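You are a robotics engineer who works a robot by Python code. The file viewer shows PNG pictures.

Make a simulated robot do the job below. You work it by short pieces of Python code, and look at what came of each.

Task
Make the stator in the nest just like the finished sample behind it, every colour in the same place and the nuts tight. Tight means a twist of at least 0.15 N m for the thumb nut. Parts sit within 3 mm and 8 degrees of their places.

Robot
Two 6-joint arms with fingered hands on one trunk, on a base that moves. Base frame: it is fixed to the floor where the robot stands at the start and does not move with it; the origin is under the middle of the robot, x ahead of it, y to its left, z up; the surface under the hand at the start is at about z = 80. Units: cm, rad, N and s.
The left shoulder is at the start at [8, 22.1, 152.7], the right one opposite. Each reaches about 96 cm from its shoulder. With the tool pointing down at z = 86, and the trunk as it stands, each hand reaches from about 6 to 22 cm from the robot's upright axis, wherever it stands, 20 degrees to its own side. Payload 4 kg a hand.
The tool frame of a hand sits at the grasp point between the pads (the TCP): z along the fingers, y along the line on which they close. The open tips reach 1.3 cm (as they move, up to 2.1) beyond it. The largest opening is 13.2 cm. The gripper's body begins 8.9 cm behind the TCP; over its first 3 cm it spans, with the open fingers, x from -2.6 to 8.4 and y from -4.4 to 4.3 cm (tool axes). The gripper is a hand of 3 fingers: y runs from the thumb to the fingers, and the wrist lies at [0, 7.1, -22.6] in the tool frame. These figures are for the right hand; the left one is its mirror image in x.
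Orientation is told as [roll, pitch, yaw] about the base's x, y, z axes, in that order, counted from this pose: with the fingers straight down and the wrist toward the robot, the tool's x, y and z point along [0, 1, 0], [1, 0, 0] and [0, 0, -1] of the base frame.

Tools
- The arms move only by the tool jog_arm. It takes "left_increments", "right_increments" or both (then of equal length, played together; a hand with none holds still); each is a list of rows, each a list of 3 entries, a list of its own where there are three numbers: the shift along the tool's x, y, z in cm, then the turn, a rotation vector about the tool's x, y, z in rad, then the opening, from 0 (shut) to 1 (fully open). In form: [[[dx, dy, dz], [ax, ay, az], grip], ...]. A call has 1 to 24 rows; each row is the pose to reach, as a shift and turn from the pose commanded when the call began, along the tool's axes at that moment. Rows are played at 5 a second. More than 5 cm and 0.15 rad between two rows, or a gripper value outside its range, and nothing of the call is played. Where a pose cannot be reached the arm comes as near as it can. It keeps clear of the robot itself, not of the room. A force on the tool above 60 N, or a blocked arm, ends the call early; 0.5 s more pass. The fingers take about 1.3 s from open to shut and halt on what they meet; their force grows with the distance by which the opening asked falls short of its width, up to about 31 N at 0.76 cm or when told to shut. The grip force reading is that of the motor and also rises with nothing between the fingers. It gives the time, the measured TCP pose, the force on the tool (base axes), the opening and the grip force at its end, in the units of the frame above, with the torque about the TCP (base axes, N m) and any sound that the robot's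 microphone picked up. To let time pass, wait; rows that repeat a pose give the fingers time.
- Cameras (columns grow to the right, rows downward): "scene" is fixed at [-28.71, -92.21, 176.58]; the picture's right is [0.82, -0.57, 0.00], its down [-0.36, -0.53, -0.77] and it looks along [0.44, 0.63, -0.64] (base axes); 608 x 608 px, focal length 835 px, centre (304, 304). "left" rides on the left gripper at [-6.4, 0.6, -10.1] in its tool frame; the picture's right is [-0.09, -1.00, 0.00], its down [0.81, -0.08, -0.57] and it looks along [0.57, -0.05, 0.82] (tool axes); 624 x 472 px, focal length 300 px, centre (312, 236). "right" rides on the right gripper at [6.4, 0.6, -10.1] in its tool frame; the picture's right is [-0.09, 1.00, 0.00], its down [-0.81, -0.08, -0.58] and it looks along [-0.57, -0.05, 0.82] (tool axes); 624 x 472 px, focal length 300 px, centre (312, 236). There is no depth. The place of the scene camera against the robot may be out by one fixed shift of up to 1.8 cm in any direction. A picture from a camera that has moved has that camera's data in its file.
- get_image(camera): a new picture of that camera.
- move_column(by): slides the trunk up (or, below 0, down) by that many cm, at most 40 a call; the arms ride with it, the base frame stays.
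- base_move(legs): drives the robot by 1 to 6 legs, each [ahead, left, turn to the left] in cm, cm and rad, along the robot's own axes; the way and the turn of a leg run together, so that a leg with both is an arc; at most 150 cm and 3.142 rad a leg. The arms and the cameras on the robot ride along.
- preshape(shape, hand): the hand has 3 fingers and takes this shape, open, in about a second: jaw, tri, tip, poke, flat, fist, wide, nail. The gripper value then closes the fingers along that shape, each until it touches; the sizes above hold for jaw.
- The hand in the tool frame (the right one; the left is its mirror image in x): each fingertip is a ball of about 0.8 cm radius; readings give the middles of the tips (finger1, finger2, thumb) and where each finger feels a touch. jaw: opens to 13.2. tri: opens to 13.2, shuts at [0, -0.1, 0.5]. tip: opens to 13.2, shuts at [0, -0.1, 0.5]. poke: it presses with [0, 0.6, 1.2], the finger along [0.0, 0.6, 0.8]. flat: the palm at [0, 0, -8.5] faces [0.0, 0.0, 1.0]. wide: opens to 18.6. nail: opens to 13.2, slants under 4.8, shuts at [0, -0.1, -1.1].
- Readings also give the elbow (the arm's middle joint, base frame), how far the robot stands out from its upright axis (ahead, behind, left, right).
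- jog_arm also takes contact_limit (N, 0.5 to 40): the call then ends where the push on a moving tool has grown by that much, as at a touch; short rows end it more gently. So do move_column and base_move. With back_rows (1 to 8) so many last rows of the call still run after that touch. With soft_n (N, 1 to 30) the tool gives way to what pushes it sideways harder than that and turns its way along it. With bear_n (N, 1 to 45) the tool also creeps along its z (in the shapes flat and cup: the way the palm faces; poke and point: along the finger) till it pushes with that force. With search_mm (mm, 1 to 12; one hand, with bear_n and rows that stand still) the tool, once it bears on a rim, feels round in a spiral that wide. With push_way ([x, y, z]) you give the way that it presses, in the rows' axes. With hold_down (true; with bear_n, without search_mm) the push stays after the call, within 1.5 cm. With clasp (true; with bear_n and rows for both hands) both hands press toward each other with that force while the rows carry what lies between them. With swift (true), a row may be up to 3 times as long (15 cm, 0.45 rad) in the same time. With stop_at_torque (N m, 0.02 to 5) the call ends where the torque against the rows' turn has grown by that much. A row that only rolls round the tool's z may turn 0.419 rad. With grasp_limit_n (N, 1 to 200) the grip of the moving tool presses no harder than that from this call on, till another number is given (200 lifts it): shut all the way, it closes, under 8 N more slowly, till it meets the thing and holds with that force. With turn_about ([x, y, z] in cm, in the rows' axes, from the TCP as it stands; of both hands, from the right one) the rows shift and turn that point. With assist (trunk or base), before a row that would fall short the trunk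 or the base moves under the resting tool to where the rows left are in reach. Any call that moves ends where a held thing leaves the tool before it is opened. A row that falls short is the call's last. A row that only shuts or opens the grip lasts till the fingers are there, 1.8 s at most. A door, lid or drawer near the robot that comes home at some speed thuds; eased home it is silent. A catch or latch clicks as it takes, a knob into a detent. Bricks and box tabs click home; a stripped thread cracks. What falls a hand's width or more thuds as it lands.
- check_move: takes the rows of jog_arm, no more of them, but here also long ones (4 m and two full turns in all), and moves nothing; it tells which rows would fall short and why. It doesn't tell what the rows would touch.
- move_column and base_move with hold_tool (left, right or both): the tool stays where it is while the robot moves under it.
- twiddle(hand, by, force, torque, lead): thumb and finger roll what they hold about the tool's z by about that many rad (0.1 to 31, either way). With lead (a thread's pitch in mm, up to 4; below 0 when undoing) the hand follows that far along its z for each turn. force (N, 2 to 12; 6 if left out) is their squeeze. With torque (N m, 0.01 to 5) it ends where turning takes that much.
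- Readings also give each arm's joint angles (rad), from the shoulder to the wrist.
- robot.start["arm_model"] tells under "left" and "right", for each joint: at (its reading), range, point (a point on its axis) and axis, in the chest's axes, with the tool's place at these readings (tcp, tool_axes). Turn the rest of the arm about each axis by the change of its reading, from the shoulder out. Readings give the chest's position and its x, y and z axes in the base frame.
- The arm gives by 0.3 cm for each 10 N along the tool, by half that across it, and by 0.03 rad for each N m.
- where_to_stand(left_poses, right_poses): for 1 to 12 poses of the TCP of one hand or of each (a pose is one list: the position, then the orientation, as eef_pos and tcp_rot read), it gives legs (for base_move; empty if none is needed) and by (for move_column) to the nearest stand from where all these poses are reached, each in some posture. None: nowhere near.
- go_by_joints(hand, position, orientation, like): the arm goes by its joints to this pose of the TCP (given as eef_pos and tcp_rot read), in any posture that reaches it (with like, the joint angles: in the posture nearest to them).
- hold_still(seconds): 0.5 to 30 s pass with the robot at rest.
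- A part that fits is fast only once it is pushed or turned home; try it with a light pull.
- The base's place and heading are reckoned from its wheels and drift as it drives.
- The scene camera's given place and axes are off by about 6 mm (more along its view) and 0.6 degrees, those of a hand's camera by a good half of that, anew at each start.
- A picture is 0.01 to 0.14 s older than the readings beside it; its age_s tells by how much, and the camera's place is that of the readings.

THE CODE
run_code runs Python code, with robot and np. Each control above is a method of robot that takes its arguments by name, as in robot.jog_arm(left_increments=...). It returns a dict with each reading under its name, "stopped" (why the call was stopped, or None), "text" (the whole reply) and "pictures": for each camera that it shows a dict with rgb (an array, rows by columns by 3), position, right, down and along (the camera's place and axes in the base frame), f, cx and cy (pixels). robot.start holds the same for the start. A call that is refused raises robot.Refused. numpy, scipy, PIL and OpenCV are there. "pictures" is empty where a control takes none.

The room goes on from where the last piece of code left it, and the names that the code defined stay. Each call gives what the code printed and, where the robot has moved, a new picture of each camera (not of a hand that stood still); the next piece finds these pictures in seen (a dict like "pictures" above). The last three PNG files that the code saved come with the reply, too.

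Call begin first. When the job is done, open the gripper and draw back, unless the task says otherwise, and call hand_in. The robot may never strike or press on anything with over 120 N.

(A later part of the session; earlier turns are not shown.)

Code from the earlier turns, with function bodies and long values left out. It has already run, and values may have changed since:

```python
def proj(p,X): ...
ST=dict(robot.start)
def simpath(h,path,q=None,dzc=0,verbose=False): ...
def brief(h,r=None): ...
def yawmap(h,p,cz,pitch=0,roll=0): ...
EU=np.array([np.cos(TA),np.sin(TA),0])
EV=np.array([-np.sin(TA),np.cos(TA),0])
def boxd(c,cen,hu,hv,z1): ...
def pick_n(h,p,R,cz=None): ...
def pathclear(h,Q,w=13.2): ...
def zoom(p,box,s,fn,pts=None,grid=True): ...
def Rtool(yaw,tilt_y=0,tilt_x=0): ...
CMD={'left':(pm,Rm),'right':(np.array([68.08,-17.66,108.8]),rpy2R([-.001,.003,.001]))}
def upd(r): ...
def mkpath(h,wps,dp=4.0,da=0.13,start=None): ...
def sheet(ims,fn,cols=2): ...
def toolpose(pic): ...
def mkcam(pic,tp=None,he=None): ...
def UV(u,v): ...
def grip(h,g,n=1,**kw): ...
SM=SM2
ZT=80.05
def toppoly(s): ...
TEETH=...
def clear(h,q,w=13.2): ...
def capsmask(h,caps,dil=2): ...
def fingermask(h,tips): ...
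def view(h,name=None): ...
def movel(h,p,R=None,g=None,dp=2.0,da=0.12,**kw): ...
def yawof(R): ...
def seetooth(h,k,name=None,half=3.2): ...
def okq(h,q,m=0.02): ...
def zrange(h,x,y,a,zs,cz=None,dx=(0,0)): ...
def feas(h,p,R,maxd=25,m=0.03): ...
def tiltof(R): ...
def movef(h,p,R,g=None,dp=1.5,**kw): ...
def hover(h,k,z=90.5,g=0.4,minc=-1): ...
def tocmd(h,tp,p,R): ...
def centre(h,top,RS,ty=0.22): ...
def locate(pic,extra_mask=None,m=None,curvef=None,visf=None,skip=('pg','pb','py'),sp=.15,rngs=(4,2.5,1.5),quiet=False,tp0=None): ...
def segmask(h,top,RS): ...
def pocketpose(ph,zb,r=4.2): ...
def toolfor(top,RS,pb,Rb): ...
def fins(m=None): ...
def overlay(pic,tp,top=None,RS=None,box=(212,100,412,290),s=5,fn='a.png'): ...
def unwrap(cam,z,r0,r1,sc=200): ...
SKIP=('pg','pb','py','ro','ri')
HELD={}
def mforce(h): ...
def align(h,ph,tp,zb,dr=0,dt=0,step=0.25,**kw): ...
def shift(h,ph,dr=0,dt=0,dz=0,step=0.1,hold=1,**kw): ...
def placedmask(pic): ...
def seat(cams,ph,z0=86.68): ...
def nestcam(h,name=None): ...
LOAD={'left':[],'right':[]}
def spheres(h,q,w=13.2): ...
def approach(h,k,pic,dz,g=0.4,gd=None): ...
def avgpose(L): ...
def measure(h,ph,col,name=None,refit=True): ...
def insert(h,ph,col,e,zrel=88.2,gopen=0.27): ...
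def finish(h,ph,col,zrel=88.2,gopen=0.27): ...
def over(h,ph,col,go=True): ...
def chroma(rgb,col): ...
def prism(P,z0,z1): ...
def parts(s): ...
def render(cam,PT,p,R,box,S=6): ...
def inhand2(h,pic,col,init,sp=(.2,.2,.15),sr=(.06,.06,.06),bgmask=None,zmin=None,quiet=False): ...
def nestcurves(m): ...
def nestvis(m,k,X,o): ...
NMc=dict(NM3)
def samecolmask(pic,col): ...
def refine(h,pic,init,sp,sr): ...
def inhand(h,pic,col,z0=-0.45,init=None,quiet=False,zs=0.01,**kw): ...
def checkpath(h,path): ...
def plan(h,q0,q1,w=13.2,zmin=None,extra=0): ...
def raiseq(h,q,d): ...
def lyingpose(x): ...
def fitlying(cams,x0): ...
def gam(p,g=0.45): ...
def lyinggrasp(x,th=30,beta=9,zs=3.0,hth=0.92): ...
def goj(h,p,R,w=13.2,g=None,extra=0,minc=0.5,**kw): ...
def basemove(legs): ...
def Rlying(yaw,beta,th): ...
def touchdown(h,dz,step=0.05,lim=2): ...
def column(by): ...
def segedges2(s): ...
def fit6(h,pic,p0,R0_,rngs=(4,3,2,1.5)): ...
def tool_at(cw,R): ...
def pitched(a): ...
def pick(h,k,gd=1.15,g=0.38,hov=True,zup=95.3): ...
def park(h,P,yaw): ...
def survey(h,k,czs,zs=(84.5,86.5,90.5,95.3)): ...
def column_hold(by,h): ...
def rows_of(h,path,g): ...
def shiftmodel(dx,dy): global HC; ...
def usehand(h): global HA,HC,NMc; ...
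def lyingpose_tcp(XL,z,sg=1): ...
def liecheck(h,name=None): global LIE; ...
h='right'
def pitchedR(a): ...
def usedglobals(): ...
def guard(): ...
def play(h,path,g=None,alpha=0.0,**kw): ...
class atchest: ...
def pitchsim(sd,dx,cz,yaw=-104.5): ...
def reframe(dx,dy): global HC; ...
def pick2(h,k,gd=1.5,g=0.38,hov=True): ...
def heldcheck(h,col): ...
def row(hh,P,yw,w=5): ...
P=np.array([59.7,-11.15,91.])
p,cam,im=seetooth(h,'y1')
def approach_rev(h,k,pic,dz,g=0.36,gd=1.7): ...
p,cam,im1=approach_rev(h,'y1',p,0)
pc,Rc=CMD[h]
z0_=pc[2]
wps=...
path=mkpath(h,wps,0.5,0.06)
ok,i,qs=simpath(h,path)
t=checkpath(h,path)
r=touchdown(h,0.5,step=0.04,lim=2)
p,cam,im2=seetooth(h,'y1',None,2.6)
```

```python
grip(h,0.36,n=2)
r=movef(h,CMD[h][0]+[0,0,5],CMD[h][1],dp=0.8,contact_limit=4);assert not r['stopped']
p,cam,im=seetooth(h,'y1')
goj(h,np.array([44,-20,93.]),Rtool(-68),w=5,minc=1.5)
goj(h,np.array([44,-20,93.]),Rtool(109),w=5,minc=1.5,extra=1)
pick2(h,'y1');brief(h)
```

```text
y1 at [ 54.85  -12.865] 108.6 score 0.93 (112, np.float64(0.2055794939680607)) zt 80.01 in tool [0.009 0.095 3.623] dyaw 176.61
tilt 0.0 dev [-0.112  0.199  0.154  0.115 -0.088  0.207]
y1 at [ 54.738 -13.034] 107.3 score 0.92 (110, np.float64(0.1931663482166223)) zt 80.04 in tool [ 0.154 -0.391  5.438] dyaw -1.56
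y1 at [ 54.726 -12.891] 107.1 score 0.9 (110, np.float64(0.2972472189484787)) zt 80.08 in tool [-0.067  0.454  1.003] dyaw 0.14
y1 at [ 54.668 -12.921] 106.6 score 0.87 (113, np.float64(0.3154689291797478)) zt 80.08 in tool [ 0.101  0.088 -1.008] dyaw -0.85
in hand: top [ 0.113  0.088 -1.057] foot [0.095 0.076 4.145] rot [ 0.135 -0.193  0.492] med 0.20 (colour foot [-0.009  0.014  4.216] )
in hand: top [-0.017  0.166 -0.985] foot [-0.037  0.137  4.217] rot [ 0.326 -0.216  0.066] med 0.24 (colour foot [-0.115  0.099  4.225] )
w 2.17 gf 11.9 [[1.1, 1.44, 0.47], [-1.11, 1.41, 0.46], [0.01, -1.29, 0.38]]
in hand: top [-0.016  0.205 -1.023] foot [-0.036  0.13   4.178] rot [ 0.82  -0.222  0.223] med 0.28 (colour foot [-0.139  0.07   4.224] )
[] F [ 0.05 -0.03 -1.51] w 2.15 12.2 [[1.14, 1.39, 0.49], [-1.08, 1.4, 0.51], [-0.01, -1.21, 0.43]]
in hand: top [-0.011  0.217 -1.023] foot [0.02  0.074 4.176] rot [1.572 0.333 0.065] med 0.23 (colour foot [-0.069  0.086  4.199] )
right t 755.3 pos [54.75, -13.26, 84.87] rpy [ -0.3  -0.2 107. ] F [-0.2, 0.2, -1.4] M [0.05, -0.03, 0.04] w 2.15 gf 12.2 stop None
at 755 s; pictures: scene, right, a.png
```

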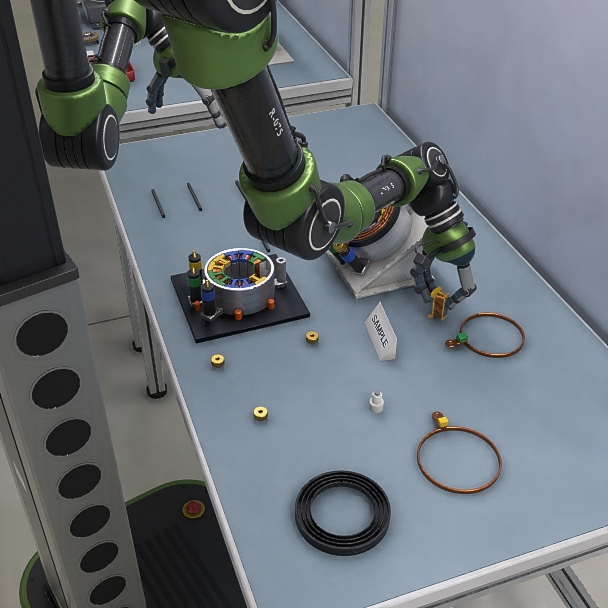

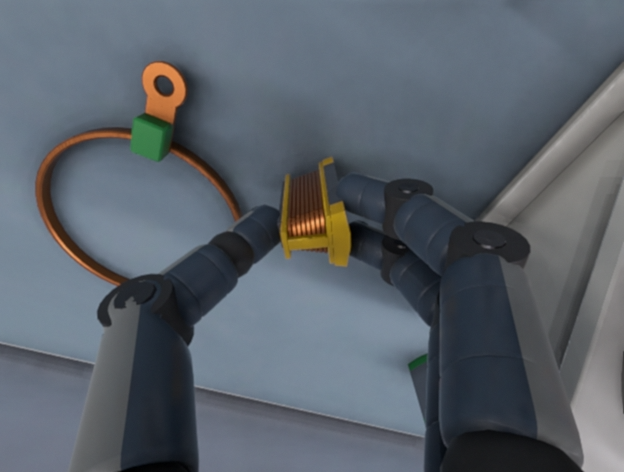

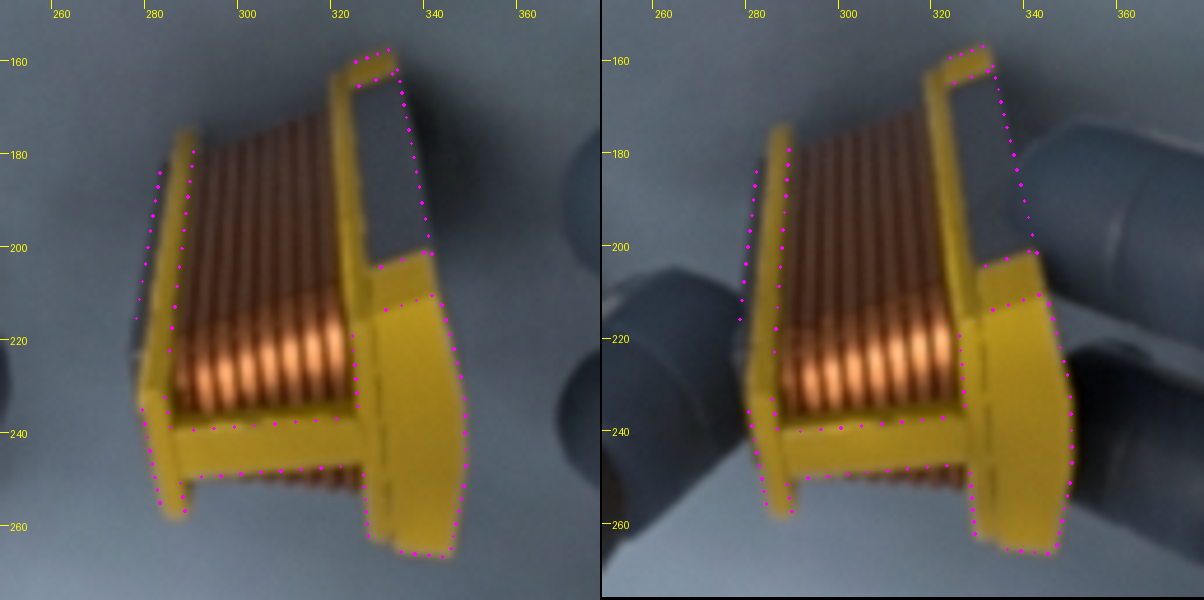

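```python
pc,Rc=CMD[h]
w0=(np.r_[pc[:2],87.5],Rc)
wps=[(np.array([47,-24,87.5]),Rc),(np.array([39,-23,87.5]),Rc),(np.array([33,-14,87.5]),Rc)]
path=mkpath(h,[w0],0.3)+mkpath(h,wps,1.2,0.06,start=w0);ok,i,qs=simpath(h,path);print(ok,min(clear(h,q,3)['body'] for q in qs),min(clear(h,q,3)['sample'] for q in qs));t=checkpath(h,path);assert ok and t.startswith('every'),t
r=play(h,path,alpha=0.3,contact_limit=6);assert not r['stopped']
heldcheck(h,'Y')
column_hold(158.3-ST['chest position'][2],h)
print(yawmap(h,CMD[h][0],None)[0])
P=np.array([36,-14,86.5])
for x in (33,35): 
  for z in(86,87.5): print(x,z,yawmap(h,(x,-14,z),None)[0])
```

```text
True 8.685998921045371 3.5955509112166206
in hand: top [ 0.51   0.101 -0.831] foot [0.189 0.134 4.36 ] rot [-0.23  -3.548 -4.229] med 0.34 (colour foot [0.168 0.093 4.313] )
Traceback (most recent call last):
  File "code125", line 6, in <module>
    heldcheck(h,'Y')
    ~~~~~~~~~^^^^^^^
  File "code116", line 34, in heldcheck
    assert np.linalg.norm(t2-top)<0.25 and Rot.from_matrix(R2@RS.T).magnitude()<0.05,'moved in the grip'
           ^^^^^^^^^^^^^^^^^^^^^^^^^^^^^^^^^^^^^^^^^^^^^^^^^^^^^^^^^^^^^^^^^^^^^^^^^
AssertionError: moved in the grip
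at 771 s; pictures: scene, right
```

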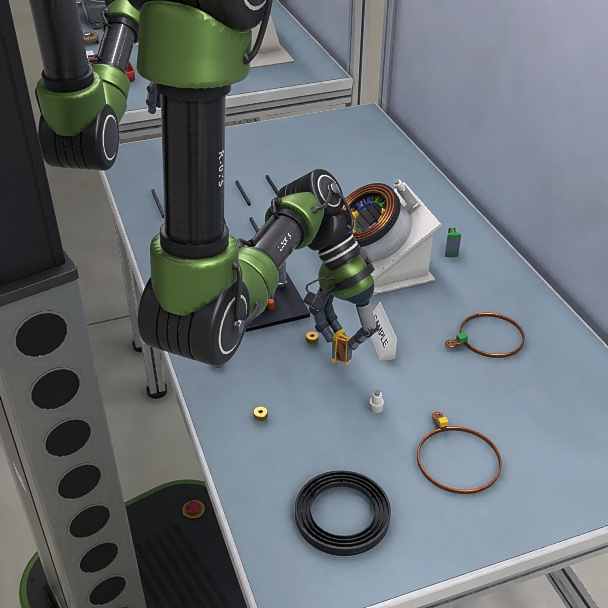

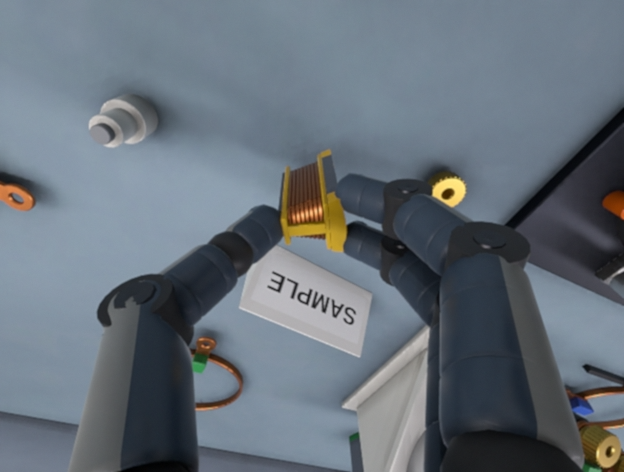

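```python
pc,Rc=CMD[h]
r=movel(h,np.r_[pc[:2],84.9],dp=0.9)
r=touchdown(h,0.9,step=0.08,lim=2)
TEETH['y1']=('Y',pc[0]-0.3,pc[1],107)
p,cam=view(h);t2,R2,im2=inhand(h,p,'Y',init=(np.array([.5,.1,-.83]),HELD[h][1]));im2.save('a.png');brief(h)
```

```text
>> ["stopped in row 3 (right hand): the force on the tool changed by as much as was asked; the commanded pose now lies on the row's line, as far along as the tool got"]
  stop/dev: stopped in row 3 (right hand): the force on the tool changed by as much as was asked; the commanded pose now lies on the row's line, as far along as the tool got [ 0.066 -0.139  1.28   0.018 -0.07   0.162]
tcp [ 33.06 -14.25  85.28] F [-0.3, -1.0, 0.5] tips z [np.float64(84.88), np.float64(84.68), np.float64(84.88)] touch [[1.11, 1.31, 0.38], [-1.09, 1.29, 0.54], [0.01, -1.22, 0.4]] [np.float64(84.9), np.float64(84.75), np.float64(84.88)] tips [[1.24, 1.85, 0.4], [-1.25, 1.96, 0.61], [-0.01, -1.83, 0.39]]
in hand: top [ 0.349  0.105 -0.646] foot [0.217 0.108 4.553] rot [-0.025 -1.46  -0.536] med 0.23 (colour foot [0.142 0.085 4.483] )
right t 773.0 pos [33.06, -14.25, 85.28] rpy [ -0.3  -0.2 107. ] F [-0.3, -1.0, 0.5] M [0.0, 0.01, 0.01] w 2.22 gf 12.0 stop stopped in row 3 (right hand): the force on the tool changed by as much as was asked; the commanded pose now lies on the row's line, as far along as the tool got
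at 773 s; pictures: scene, right, a.png
```

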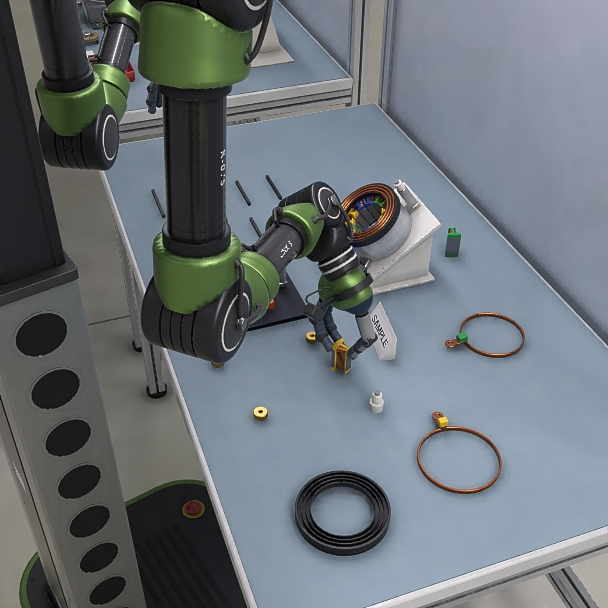

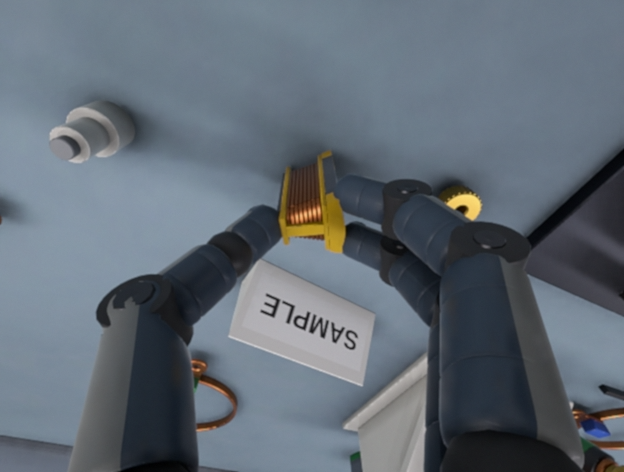

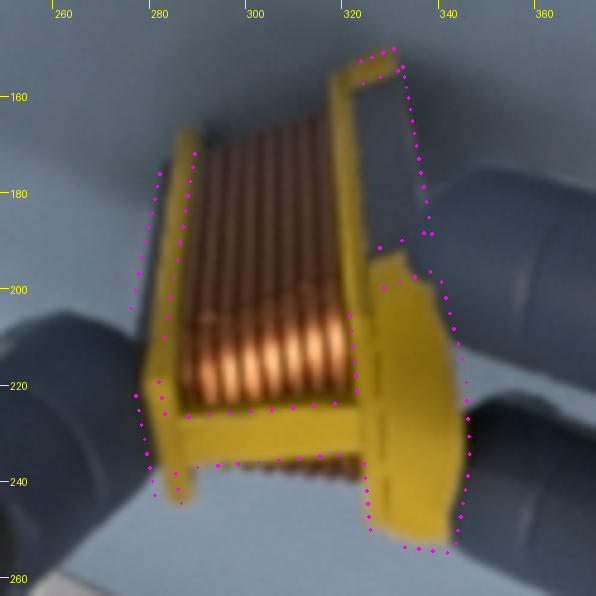

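```python
grip(h,0.36,n=2);LOAD[h]=[]
movel(h,CMD[h][0]+[0,0,3],dp=0.8)
column_hold(158.3-ST['chest position'][2],h)
TEETH['y1']=('Y',33.06,-14.2,107)
p,cam,im=seetooth(h,'y1');im.save('b.png')
for z in(84.5,85,87.5): print(z,yawmap(h,(33,-14,z),None)[0])
pick2(h,'y1',gd=1.8,hov=False)
```

```text
[] None [0.38, -0.17, 158.22] [-0.04  0.11 -0.17  0.   -0.   -0.  ] [-0.21   0.03  -0.043 -0.037 -0.113  0.027]
y1 at [ 33.04  -14.088] 106.9 score 0.89 (101, np.float64(0.26827554493552)) zt 80.06 in tool [-0.017  0.024  2.91 ] dyaw -0.14
84.5 nnnn.nnnnnnnnnnnnnnnnnnnnnnnnnnnnnnnnnnnnnnnnnnnnnnnnnnnnnnnnnnnnnnnnnnn
85 nnnn.nnnnnnnnnnnnnnnnnnnnnnnnnnnnnnnnnnnnnnnnnnnnnnnnnnnnnnnnnnnnnnnnnnn
87.5 nnn..nnnnnnnnnnnnnnnnnnnnnnnnnnnnn............nnnnnnnnnnnnnnnnnnnnnnnnnn
y1 at [ 33.04  -14.088] 106.9 score 0.9 (101, np.float64(0.27324913900381514)) zt 80.06 in tool [-0.017  0.024  2.91 ] dyaw -0.16
y1 at [ 33.088 -14.096] 106.6 score 0.89 (102, np.float64(0.33910300784422687)) zt 80.05 in tool [-0.089  0.047  0.904] dyaw 0.08
y1 at [ 33.11  -14.106] 106.3 score 0.87 (106, np.float64(0.3526752114432038)) zt 80.04 in tool [ 0.013  0.142 -1.319] dyaw -0.14
in hand: top [-0.02   0.146 -1.281] foot [-0.092  0.104  3.92 ] rot [ 0.463 -0.791 -0.271] med 0.27 (colour foot [-0.13   0.096  3.918] )
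w 2.39 gf 12.4 [[1.09, 1.37, 0.43], [-1.14, 1.43, 0.38], [-0.05, -1.24, 0.28]]
in hand: top [-0.008  0.231 -1.379] foot [-0.04   0.088  3.82 ] rot [ 1.576 -0.346  0.24 ] med 0.39 (colour foot [-0.141  0.078  3.909] )
[] F [ 0.07  0.01 -1.57] w 2.19 12.2 [[1.06, 1.29, 0.46], [-1.08, 1.34, 0.58], [-0.01, -1.29, 0.36]]
in hand: top [ 0.033  0.126 -1.366] foot [-0.016  0.07   3.835] rot [ 0.613 -0.536  0.037] med 0.35 (colour foot [-0.074  0.1    3.849] )
at 788 s; pictures: scene, right, left, b.png, a.png
```

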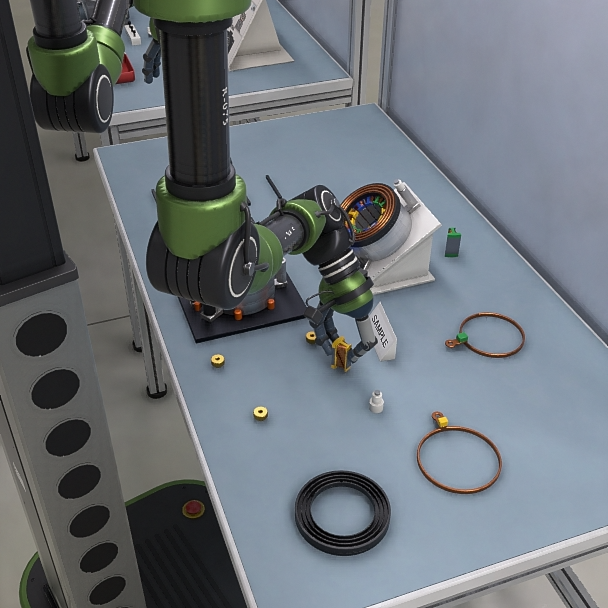

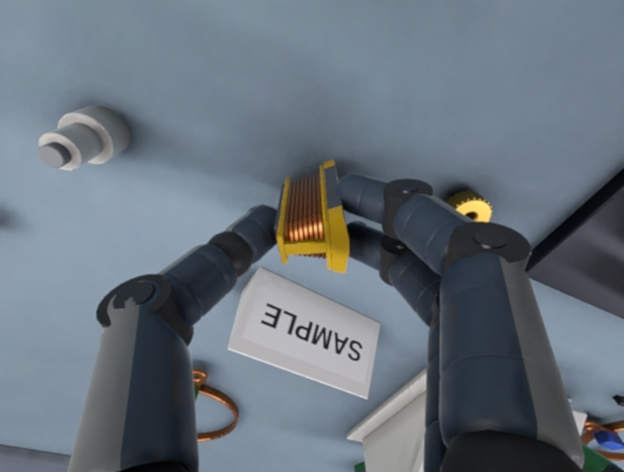

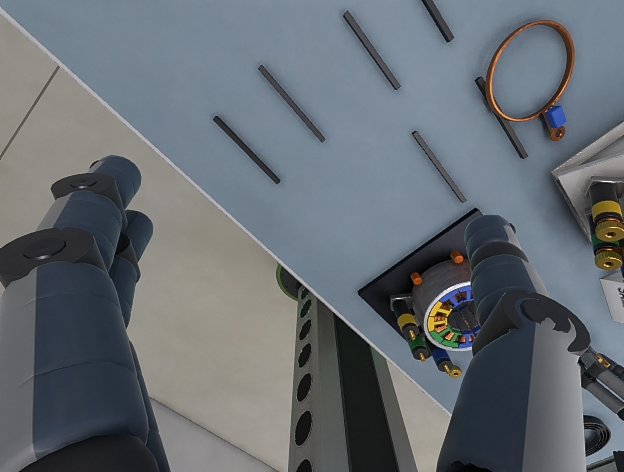

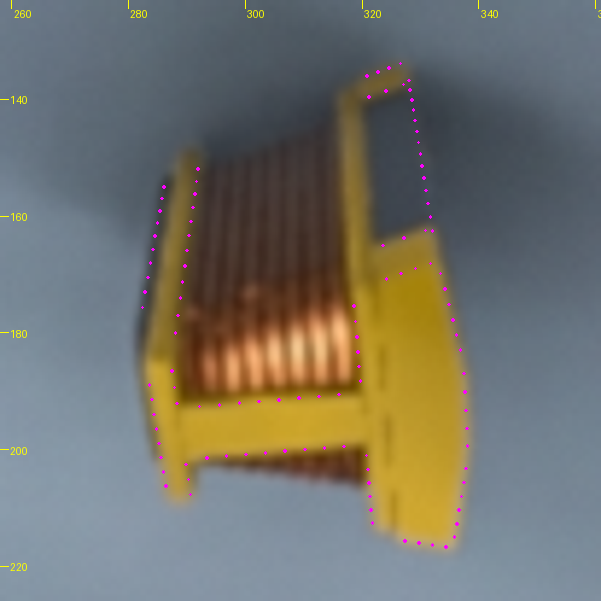

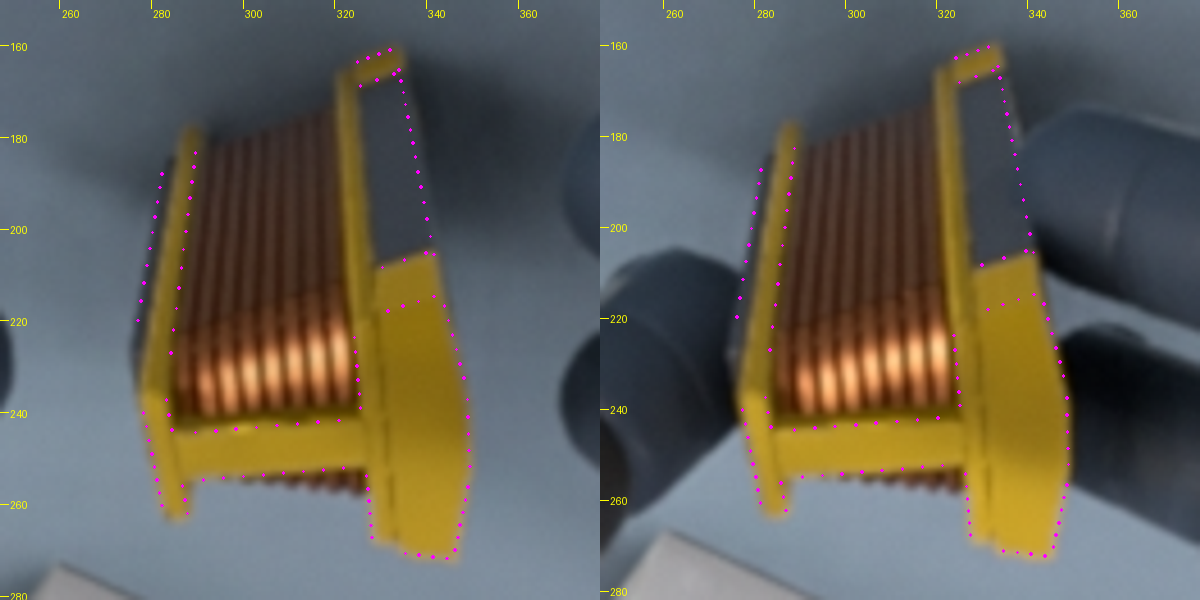

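```python
pc,Rc=CMD[h]
wps=[(pc,Rtool(a)) for a in np.linspace(106,-44.6,16)[1:]]
path=mkpath(h,wps,1,0.09);t=checkpath(h,path);assert t.startswith('every'),t
r=play(h,path+[path[-1]],alpha=0.3);assert not r['stopped']
heldcheck(h,'Y')
r=movef(h,[32.5,-11,87.5],Rtool(-44.6),dp=0.5);heldcheck(h,'Y')
r=movef(h,[32.5,-6,92.5],Rtool(-44.6),dp=0.5);heldcheck(h,'Y')
r=movef(h,[32.5,4,92.5],Rtool(-44.6),dp=1.0)
p,cam=view(h);tp0=toolpose(p);tp=locate(p,np.maximum(segmask(h,*HELD[h]),placedmask(p)),skip=SKIP,sp=.5,rngs=(10,6,3,2,1.5));print(tp[0]-tp0[0])
cv=nestcurves(NMc);cam=mkcam(p,tp)
zoom(p,(50,30,400,300),3,'a.png',[proj(cam,v[0]) for k,v in cv.items() if k not in SKIP]);heldcheck(h,'Y')
```

```text
in hand: top [-0.001  0.134 -1.348] foot [-0.009  0.081  3.853] rot [ 0.574 -0.091  0.422] med 0.23 (colour foot [-0.065  0.063  3.852] )
in hand: top [ 0.002  0.132 -1.345] foot [-0.016  0.095  3.856] rot [ 0.412 -0.192  0.57 ] med 0.26 (colour foot [-0.104  0.055  3.853] )
in hand: top [-0.002  0.13  -1.336] foot [-0.017  0.098  3.865] rot [ 0.357 -0.164  0.439] med 0.25 (colour foot [-0.109  0.051  3.859] )
locate: shift [ 0.267  0.009 -0.13 ] [ 0.036  0.003 -0.073] {'hole': (13, 0.09), 'boss': (24, 0.32), 'n0': (4, 0.13), 'n1': (12, 0.09), 'n2': (4, 0.36), 'sil': (33, 0.27)}
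[ 0.267  0.009 -0.13 ]
in hand: top [-0.016  0.129 -1.314] foot [0.013 0.069 3.886] rot [0.669 0.318 0.398] med 0.32 (colour foot [-0.002  0.057  3.856] )
at 803 s; pictures: scene, right, a.png
```

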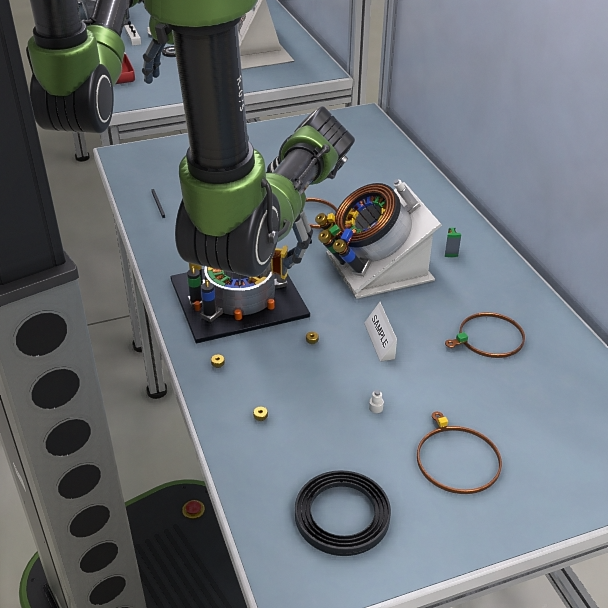

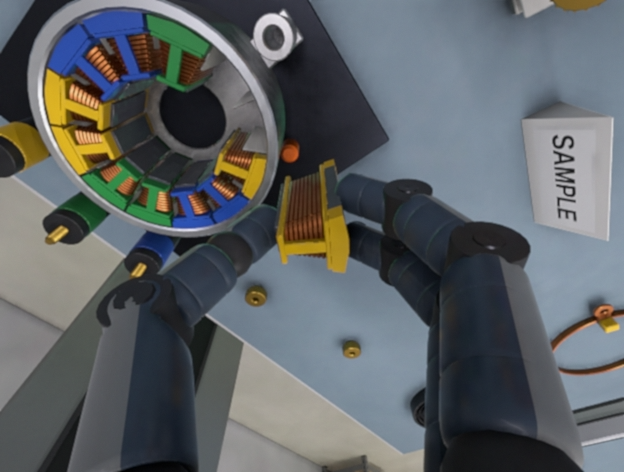

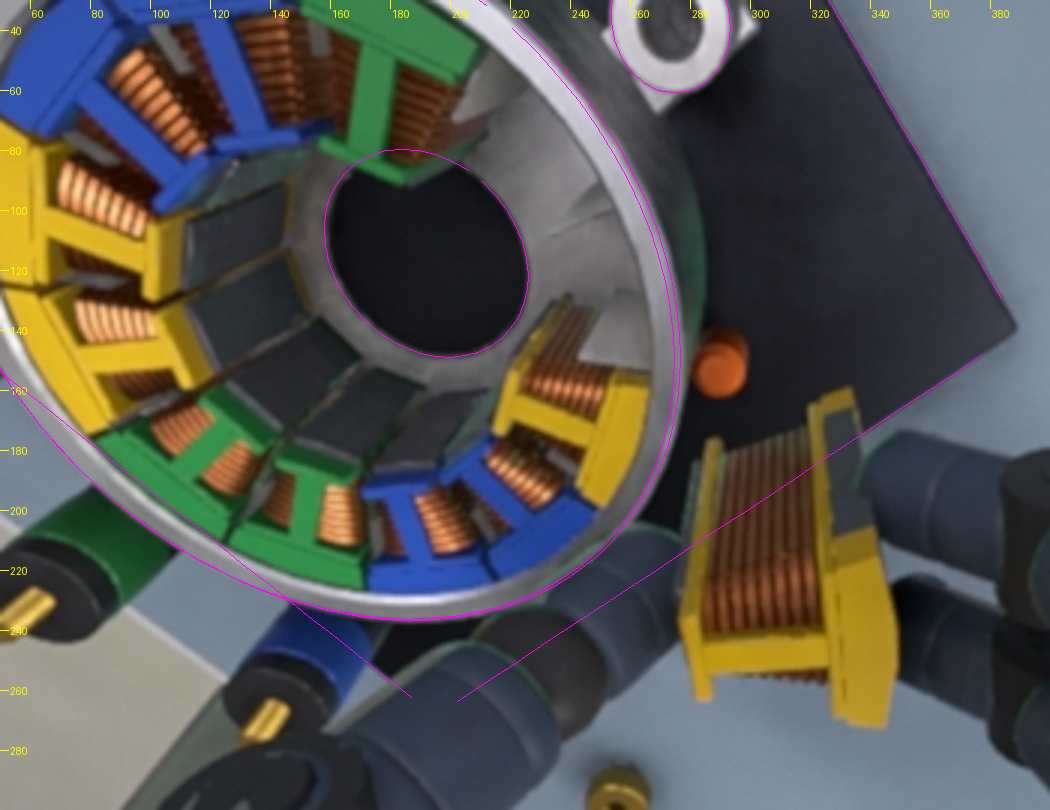

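```python
reframe(-0.24,0)
P,R=toolfor(*HELD[h],*pocketpose(150,88.6));movef(h,P,R,dp=1.0)
p,tp,e=over(h,150,'Y',go=False);brief(h)
```

```text
in hand: top [ 0.018  0.129 -1.361] foot [0.044 0.1   3.84 ] rot [0.322 0.283 0.727] med 0.37 (colour foot [-0.103  0.035  3.848] )
foot: rad -0.076 tan 0.139 z 87.39 rot [ 0.055 -0.104 -0.09 ] | seen-cmd [ 0.033  0.15  -0.119] | foot in hand [0.047 0.105 3.821]
foot: rad -0.012 tan -0.007 z 87.15 rot [-0.031  0.019 -0.081] | seen-cmd [ 0.041  0.138 -0.05 ] | foot in hand [0.03  0.08  3.834]
foot: rad 0.038 tan -0.011 z 86.35 rot [ 0.008  0.031 -0.033] | seen-cmd [ 0.071  0.085 -0.057] | foot in hand [0.03  0.08  3.834]
right t 808.9 pos [31.81, 8.16, 90.14] rpy [ -0.2  -0.3 -43.9] F [0.7, 0.1, -0.4] M [-0.02, -0.01, 0.03] w 2.18 gf 12.3 stop None
at 809 s; pictures: scene, right, c.png
```

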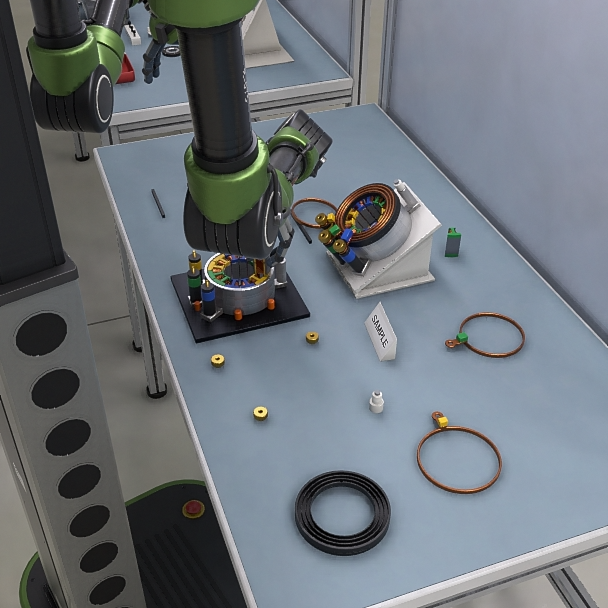

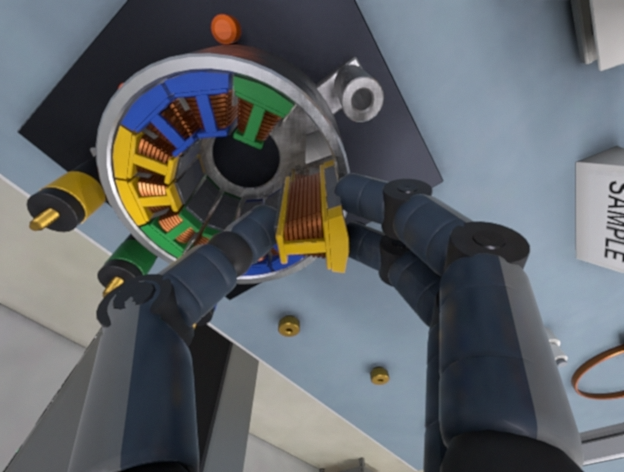

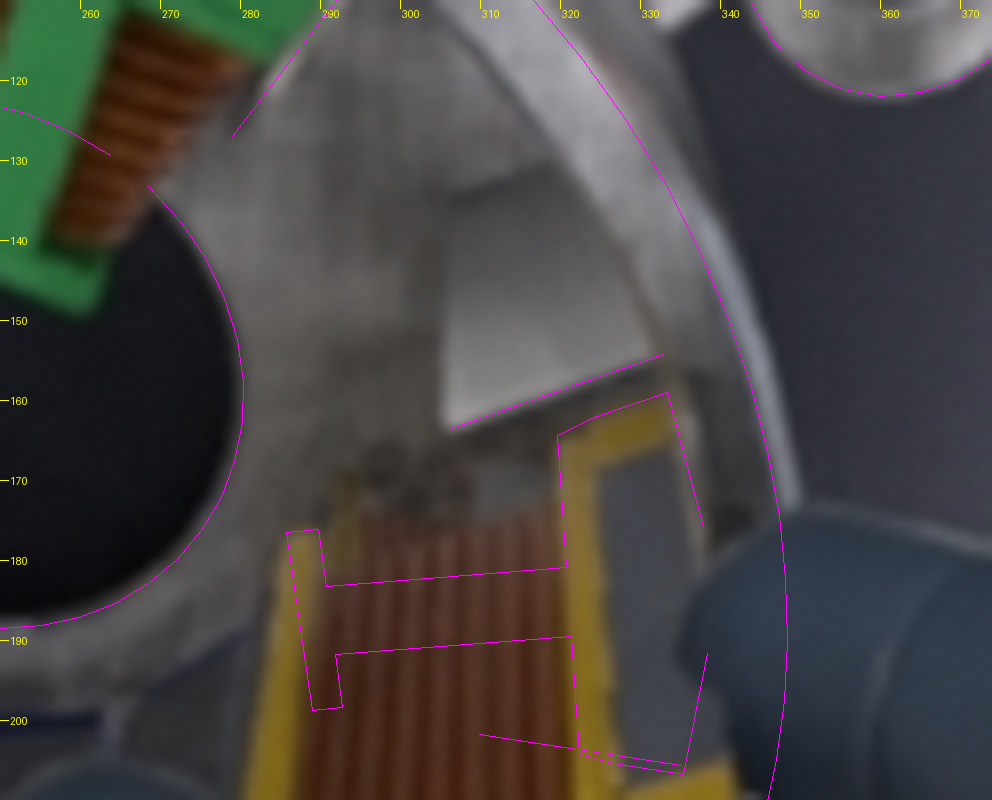

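```python
ok=insert(h,150,'Y',e,zrel=88.3,gopen=0.27);print(ok);brief(h)
```

```text
z 89.22 F(rad,tan,z) 0.0 0.2 -1.4 None
  z 88.22 F(rad,tan,z) 0.1 0.1 -1.6 None
released: w 3.49 F [0.2, -0.4, 0.7]
pocket 150: radial 0.00 tang 0.02 top z 86.73 turn 0.4 (score 100/134)
True
right t 817.6 pos [31.74, 8.44, 93.38] rpy [ -0.2  -0.4 -43.9] F [0.6, -0.4, -0.4] M [0.02, -0.01, 0.04] w 3.52 gf 0.1 stop None
at 818 s; pictures: scene, right, b.png
```

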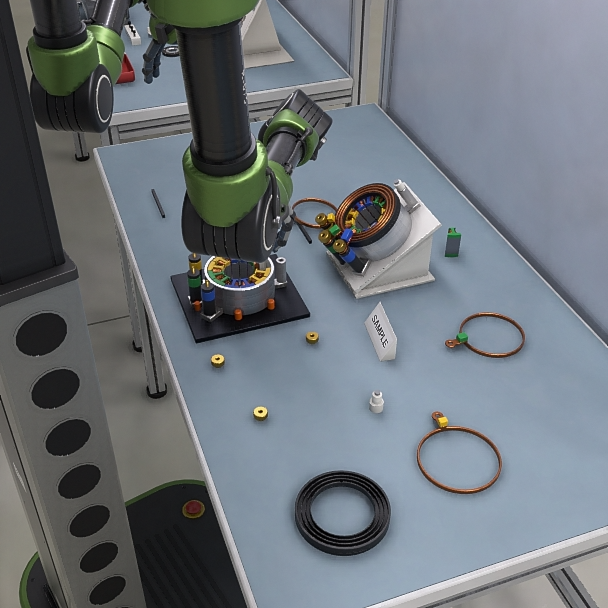

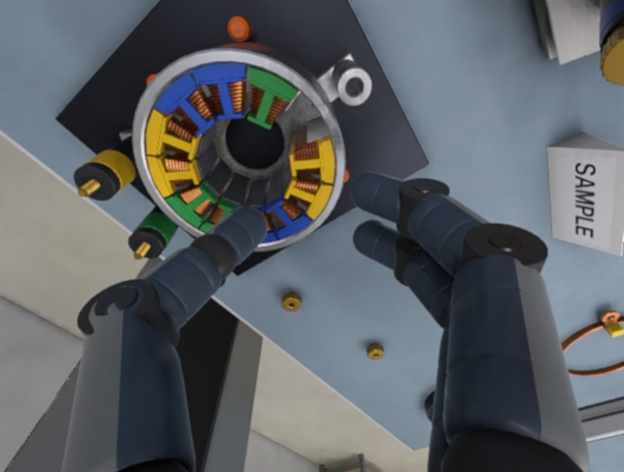

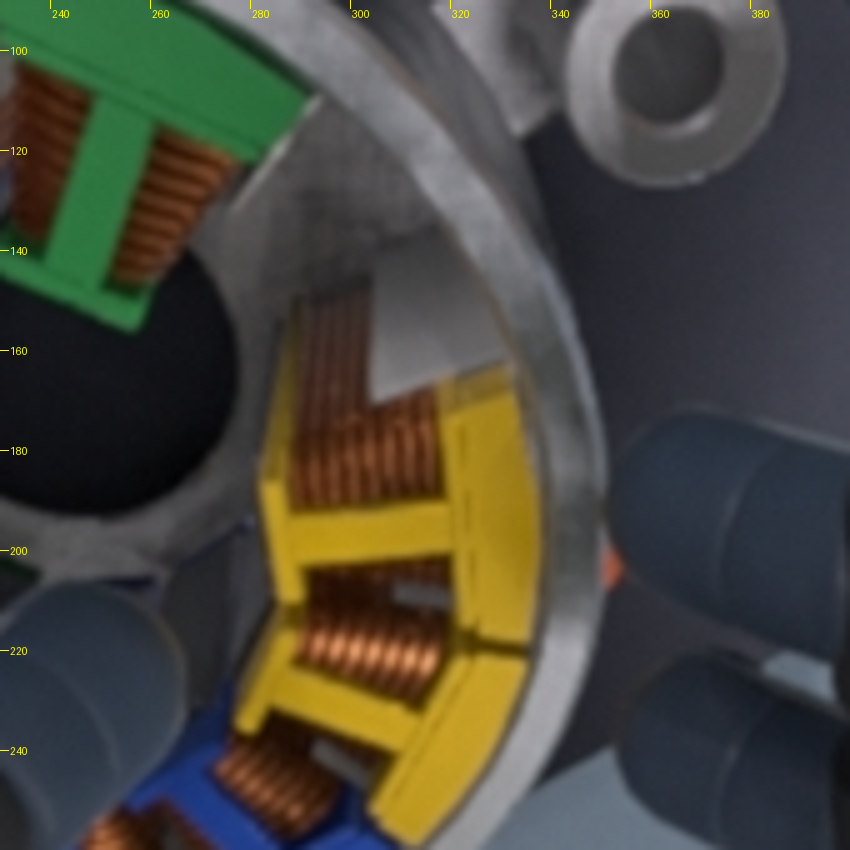

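```python
movef(h,CMD[h][0]+[0,0,3],CMD[h][1])
goj(h,np.array([50,-22,107.]),Rtool(-124),w=5,g=0.36,extra=1)
column(142-ST['chest position'][2])
Ra=Rtool(-124)
wps=[(np.array([64,-15,91.]),Ra),(np.array([68.5,-4,91.]),Ra)]
path=mkpath(h,wps,2);ok,i,qs=simpath(h,path);print(ok,pathclear(h,qs,5));t=checkpath(h,path);assert ok and t.startswith('every'),t
r=play(h,path,alpha=0.3);assert not r['stopped']
p,cam,im=seetooth(h,'g4');im.save('a.png')
```

```text
chest z 142.19 [-0.088 -0.144  0.216] [-0.091 -0.087  0.068]
True {'table': np.float64(9.5), 'wall': np.float64(4.2), 'sample': np.float64(3.0), 'nest': np.float64(23.8), 'body': np.float64(16.7)}
g4 at [69.907  0.362] -121.0 score 0.95 (134, np.float64(0.18742129094446777)) zt 80.01 in tool [-1.212 -4.58   5.929] dyaw 3.21
at 827 s; pictures: scene, right, left, a.png
```

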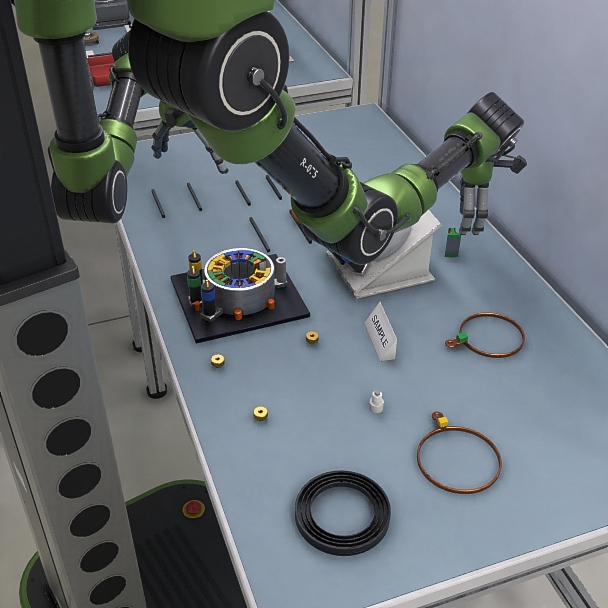

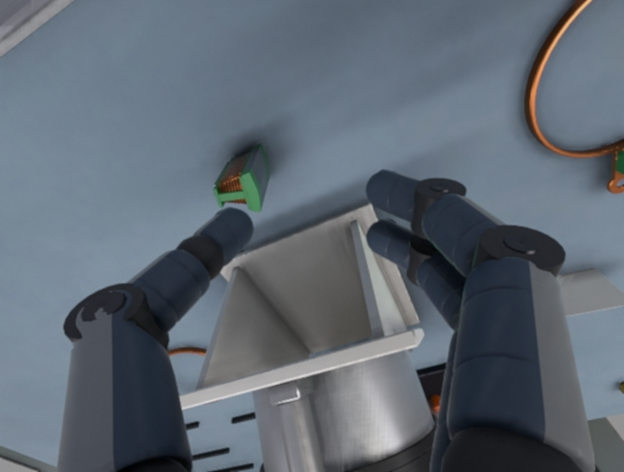

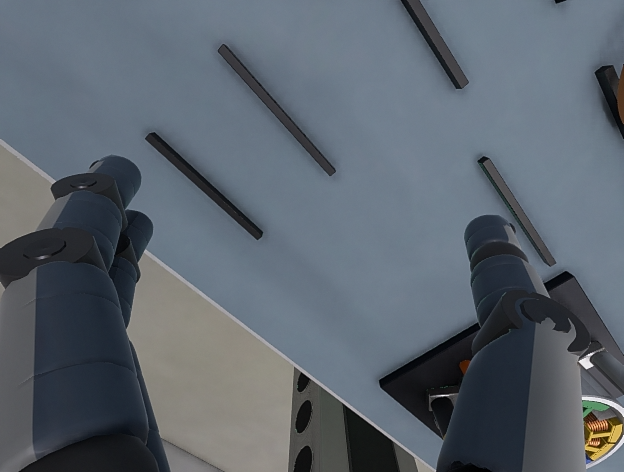

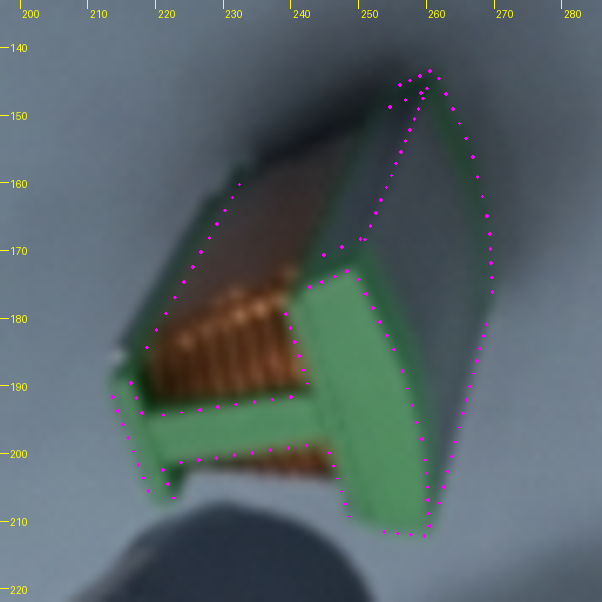

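```python
col,x,y,a=TEETH['g4']
for z in(83.8,86,91): print(z,row('right',(x,y,z),a))
q=pick_n(h,(x,y,83.8),Rtool(a))
for c,r_ in spheres(h,q,5): print(np.round([c@EU,c@EV,c[2]],1),r_,round(boxd(c,UV(50.5,18.1),10.7,8,93)-r_,1),round(boxd(c,UV(52.5,18.1),5,6,98.6)-r_,1))
assert clear(h,q,5)['sample']>1.2 and clear(h,q,5)['wall']>2.5
movef(h,[x,y,91],Rtool(a),contact_limit=4)
pick2(h,'g4',gd=1.8,g=0.36,hov=False);brief(h)
```

```text
83.8 t0 q3 0.62 s1.6 w3.8 n23.3 b33
86 t0 q3 0.75 s2.5 w3.8 n23.6 b32
91 t0 q3 0.95 s3.4 w3.8 n24.1 b31
[67.8 14.3 83.3] 0.9 5.7 9.4
[65.5 15.  83.3] 0.9 3.4 7.1
[68.5 21.  83.3] 0.9 6.4 10.1
[66.5 14.3 87.8] 2.3 3.0 6.7
[68.6 21.4 87.8] 1.8 5.6 9.3
[67.6 17.8 94.8] 5 1.6 5.1
[73.6 15.5 94.8] 2.8 9.7 13.3
[ 66.9  15.4 100.8] 5 4.6 4.6
[ 65.6  11.1 106.4] 6.5 7.6 4.8
[ 58.5   6.9 109.1] 6.5 9.9 5.2
[ 51.5   2.8 111.7] 6.5 13.6 9.6
[ 44.4  -1.3 114.4] 6.5 17.8 14.5
[ 37.4  -5.5 117.1] 6.5 22.3 21.0
g4 at [69.837  0.251] -121.2 score 0.93 (108, np.float64(0.22368740805826742)) zt 80.0 in tool [0.002 0.257 5.858] dyaw -0.04
g4 at [69.878  0.273] -121.1 score 0.91 (110, np.float64(0.25091886166902344)) zt 80.03 in tool [ 0.073 -0.044  0.828] dyaw 0.2
g4 at [69.818  0.292] -121.3 score 0.91 (107, np.float64(0.30909932487532454)) zt 80.03 in tool [-0.12   0.277 -1.366] dyaw -0.53
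in hand: top [-0.138  0.282 -1.32 ] foot [-0.132  0.261  3.881] rot [0.228 0.074 0.284] med 0.24 (colour foot [-0.184  0.239  3.91 ] )
in hand: top [ 0.001  0.215 -1.331] foot [0.007 0.219 3.87 ] rot [-0.043  0.063 -0.163] med 0.29 (colour foot [-0.05   0.191  3.907] )
w 2.28 gf 12.0 [[1.16, 1.41, 0.48], [-1.15, 1.49, 0.48], [-0.04, -1.2, 0.37]]
in hand: top [ 0.008  0.266 -1.426] foot [0.    0.165 3.774] rot [ 1.109 -0.089 -0.239] med 0.29 (colour foot [-0.078  0.126  3.86 ] )
[] F [ 0.01 -0.01 -1.51] w 2.26 12.2 [[1.12, 1.35, 0.53], [-1.06, 1.44, 0.45], [0.04, -1.19, 0.41]]
in hand: top [ 0.055  0.268 -1.466] foot [0.002 0.147 3.734] rot [ 1.334 -0.579 -0.418] med 0.33 (colour foot [-0.063  0.111  3.778] )
right t 841.8 pos [69.7, 0.4, 84.41] rpy [  -0.1    0.2 -121.3] F [-0.1, 0.4, -1.0] M [-0.01, -0.01, 0.01] w 2.26 gf 12.2 stop None
at 842 s; pictures: scene, right, a.png
```

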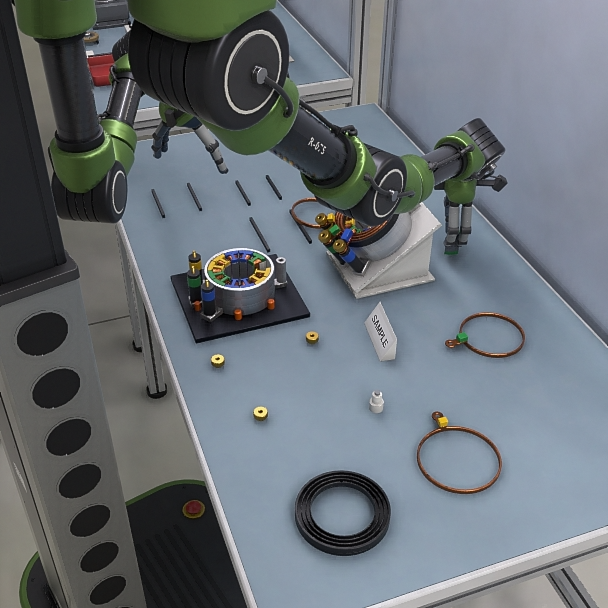

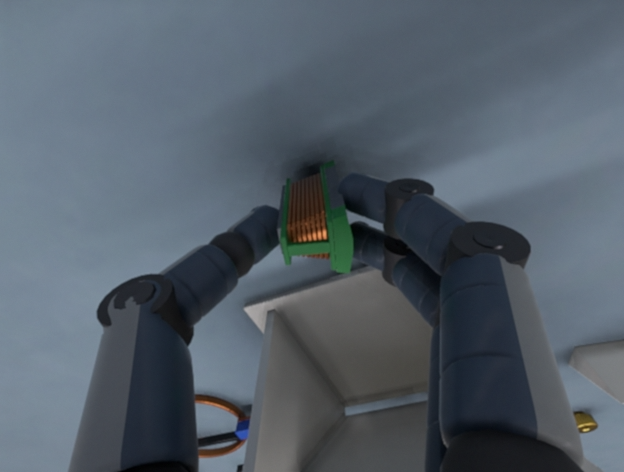

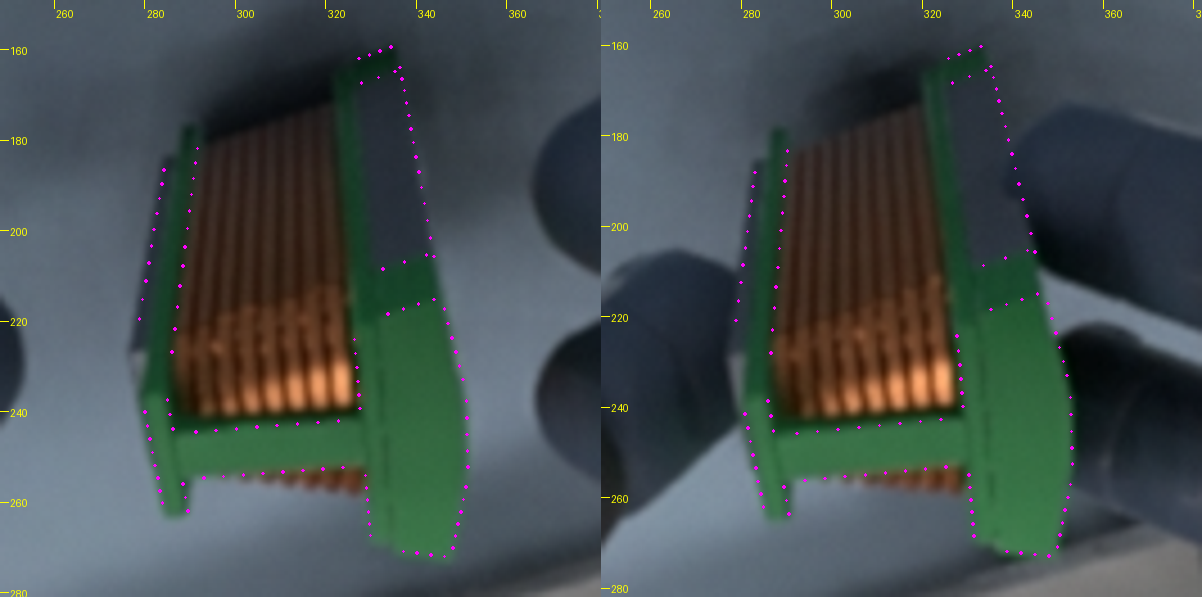

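```python
def carry(h,pts,R=None,dp=1.2,**kw):
    R=CMD[h][1] if R is None else R
    path=mkpath(h,[(np.array(p,float),R) for p in pts],dp,0.08);ok,i,qs=simpath(h,path);t=checkpath(h,path);assert ok and t.startswith('every'),t
    c=pathclear(h,qs,3);assert min(c['sample'],c['wall'],c['body'])>1,c
    r=play(h,path,alpha=0.3,**kw);assert not r['stopped']
carry(h,[(69,-4,85),(66,-11,85),(57,-12.5,85)],dp=1.0);heldcheck(h,'G')
column_hold(10,h)
carry(h,[(55,-13,87.2)],dp=0.4);heldcheck(h,'G')
carry(h,[(47,-24,87.2),(39,-23,87.2),(33,-14,87.2),(33,-14,85)]);heldcheck(h,'G')
column_hold(158.3-ST['chest position'][2],h);heldcheck(h,'G').save('a.png')
```

```text
in hand: top [ 0.031  0.141 -1.451] foot [0.052 0.13  3.75 ] rot [ 0.119  0.228 -0.137] med 0.30 (colour foot [0.009 0.143 3.774] )
[] None [0.43, -0.12, 151.8] [-0.024  0.092 -0.064 -0.054  0.043 -0.049] [ 0.012  0.046 -0.074 -0.013 -0.04   0.044]
in hand: top [ 0.044  0.139 -1.462] foot [0.064 0.132 3.739] rot [0.085 0.213 0.054] med 0.23 (colour foot [-0.013  0.128  3.766] )
in hand: top [ 0.042  0.195 -1.455] foot [0.059 0.11  3.746] rot [ 0.938  0.191 -0.783] med 0.38 (colour foot [0.021 0.122 3.763] )
[] None [0.33, -0.18, 158.39] [ 0.076  0.088 -0.123  0.225 -0.127 -0.012] [-0.044 -0.027  0.013 -0.006 -0.02   0.022]
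in hand: top [ 0.044  0.197 -1.449] foot [0.058 0.109 3.752] rot [ 0.964  0.165 -0.722] med 0.40 (colour foot [0.02  0.118 3.767] )
at 860 s; pictures: scene, right, left, a.png
```

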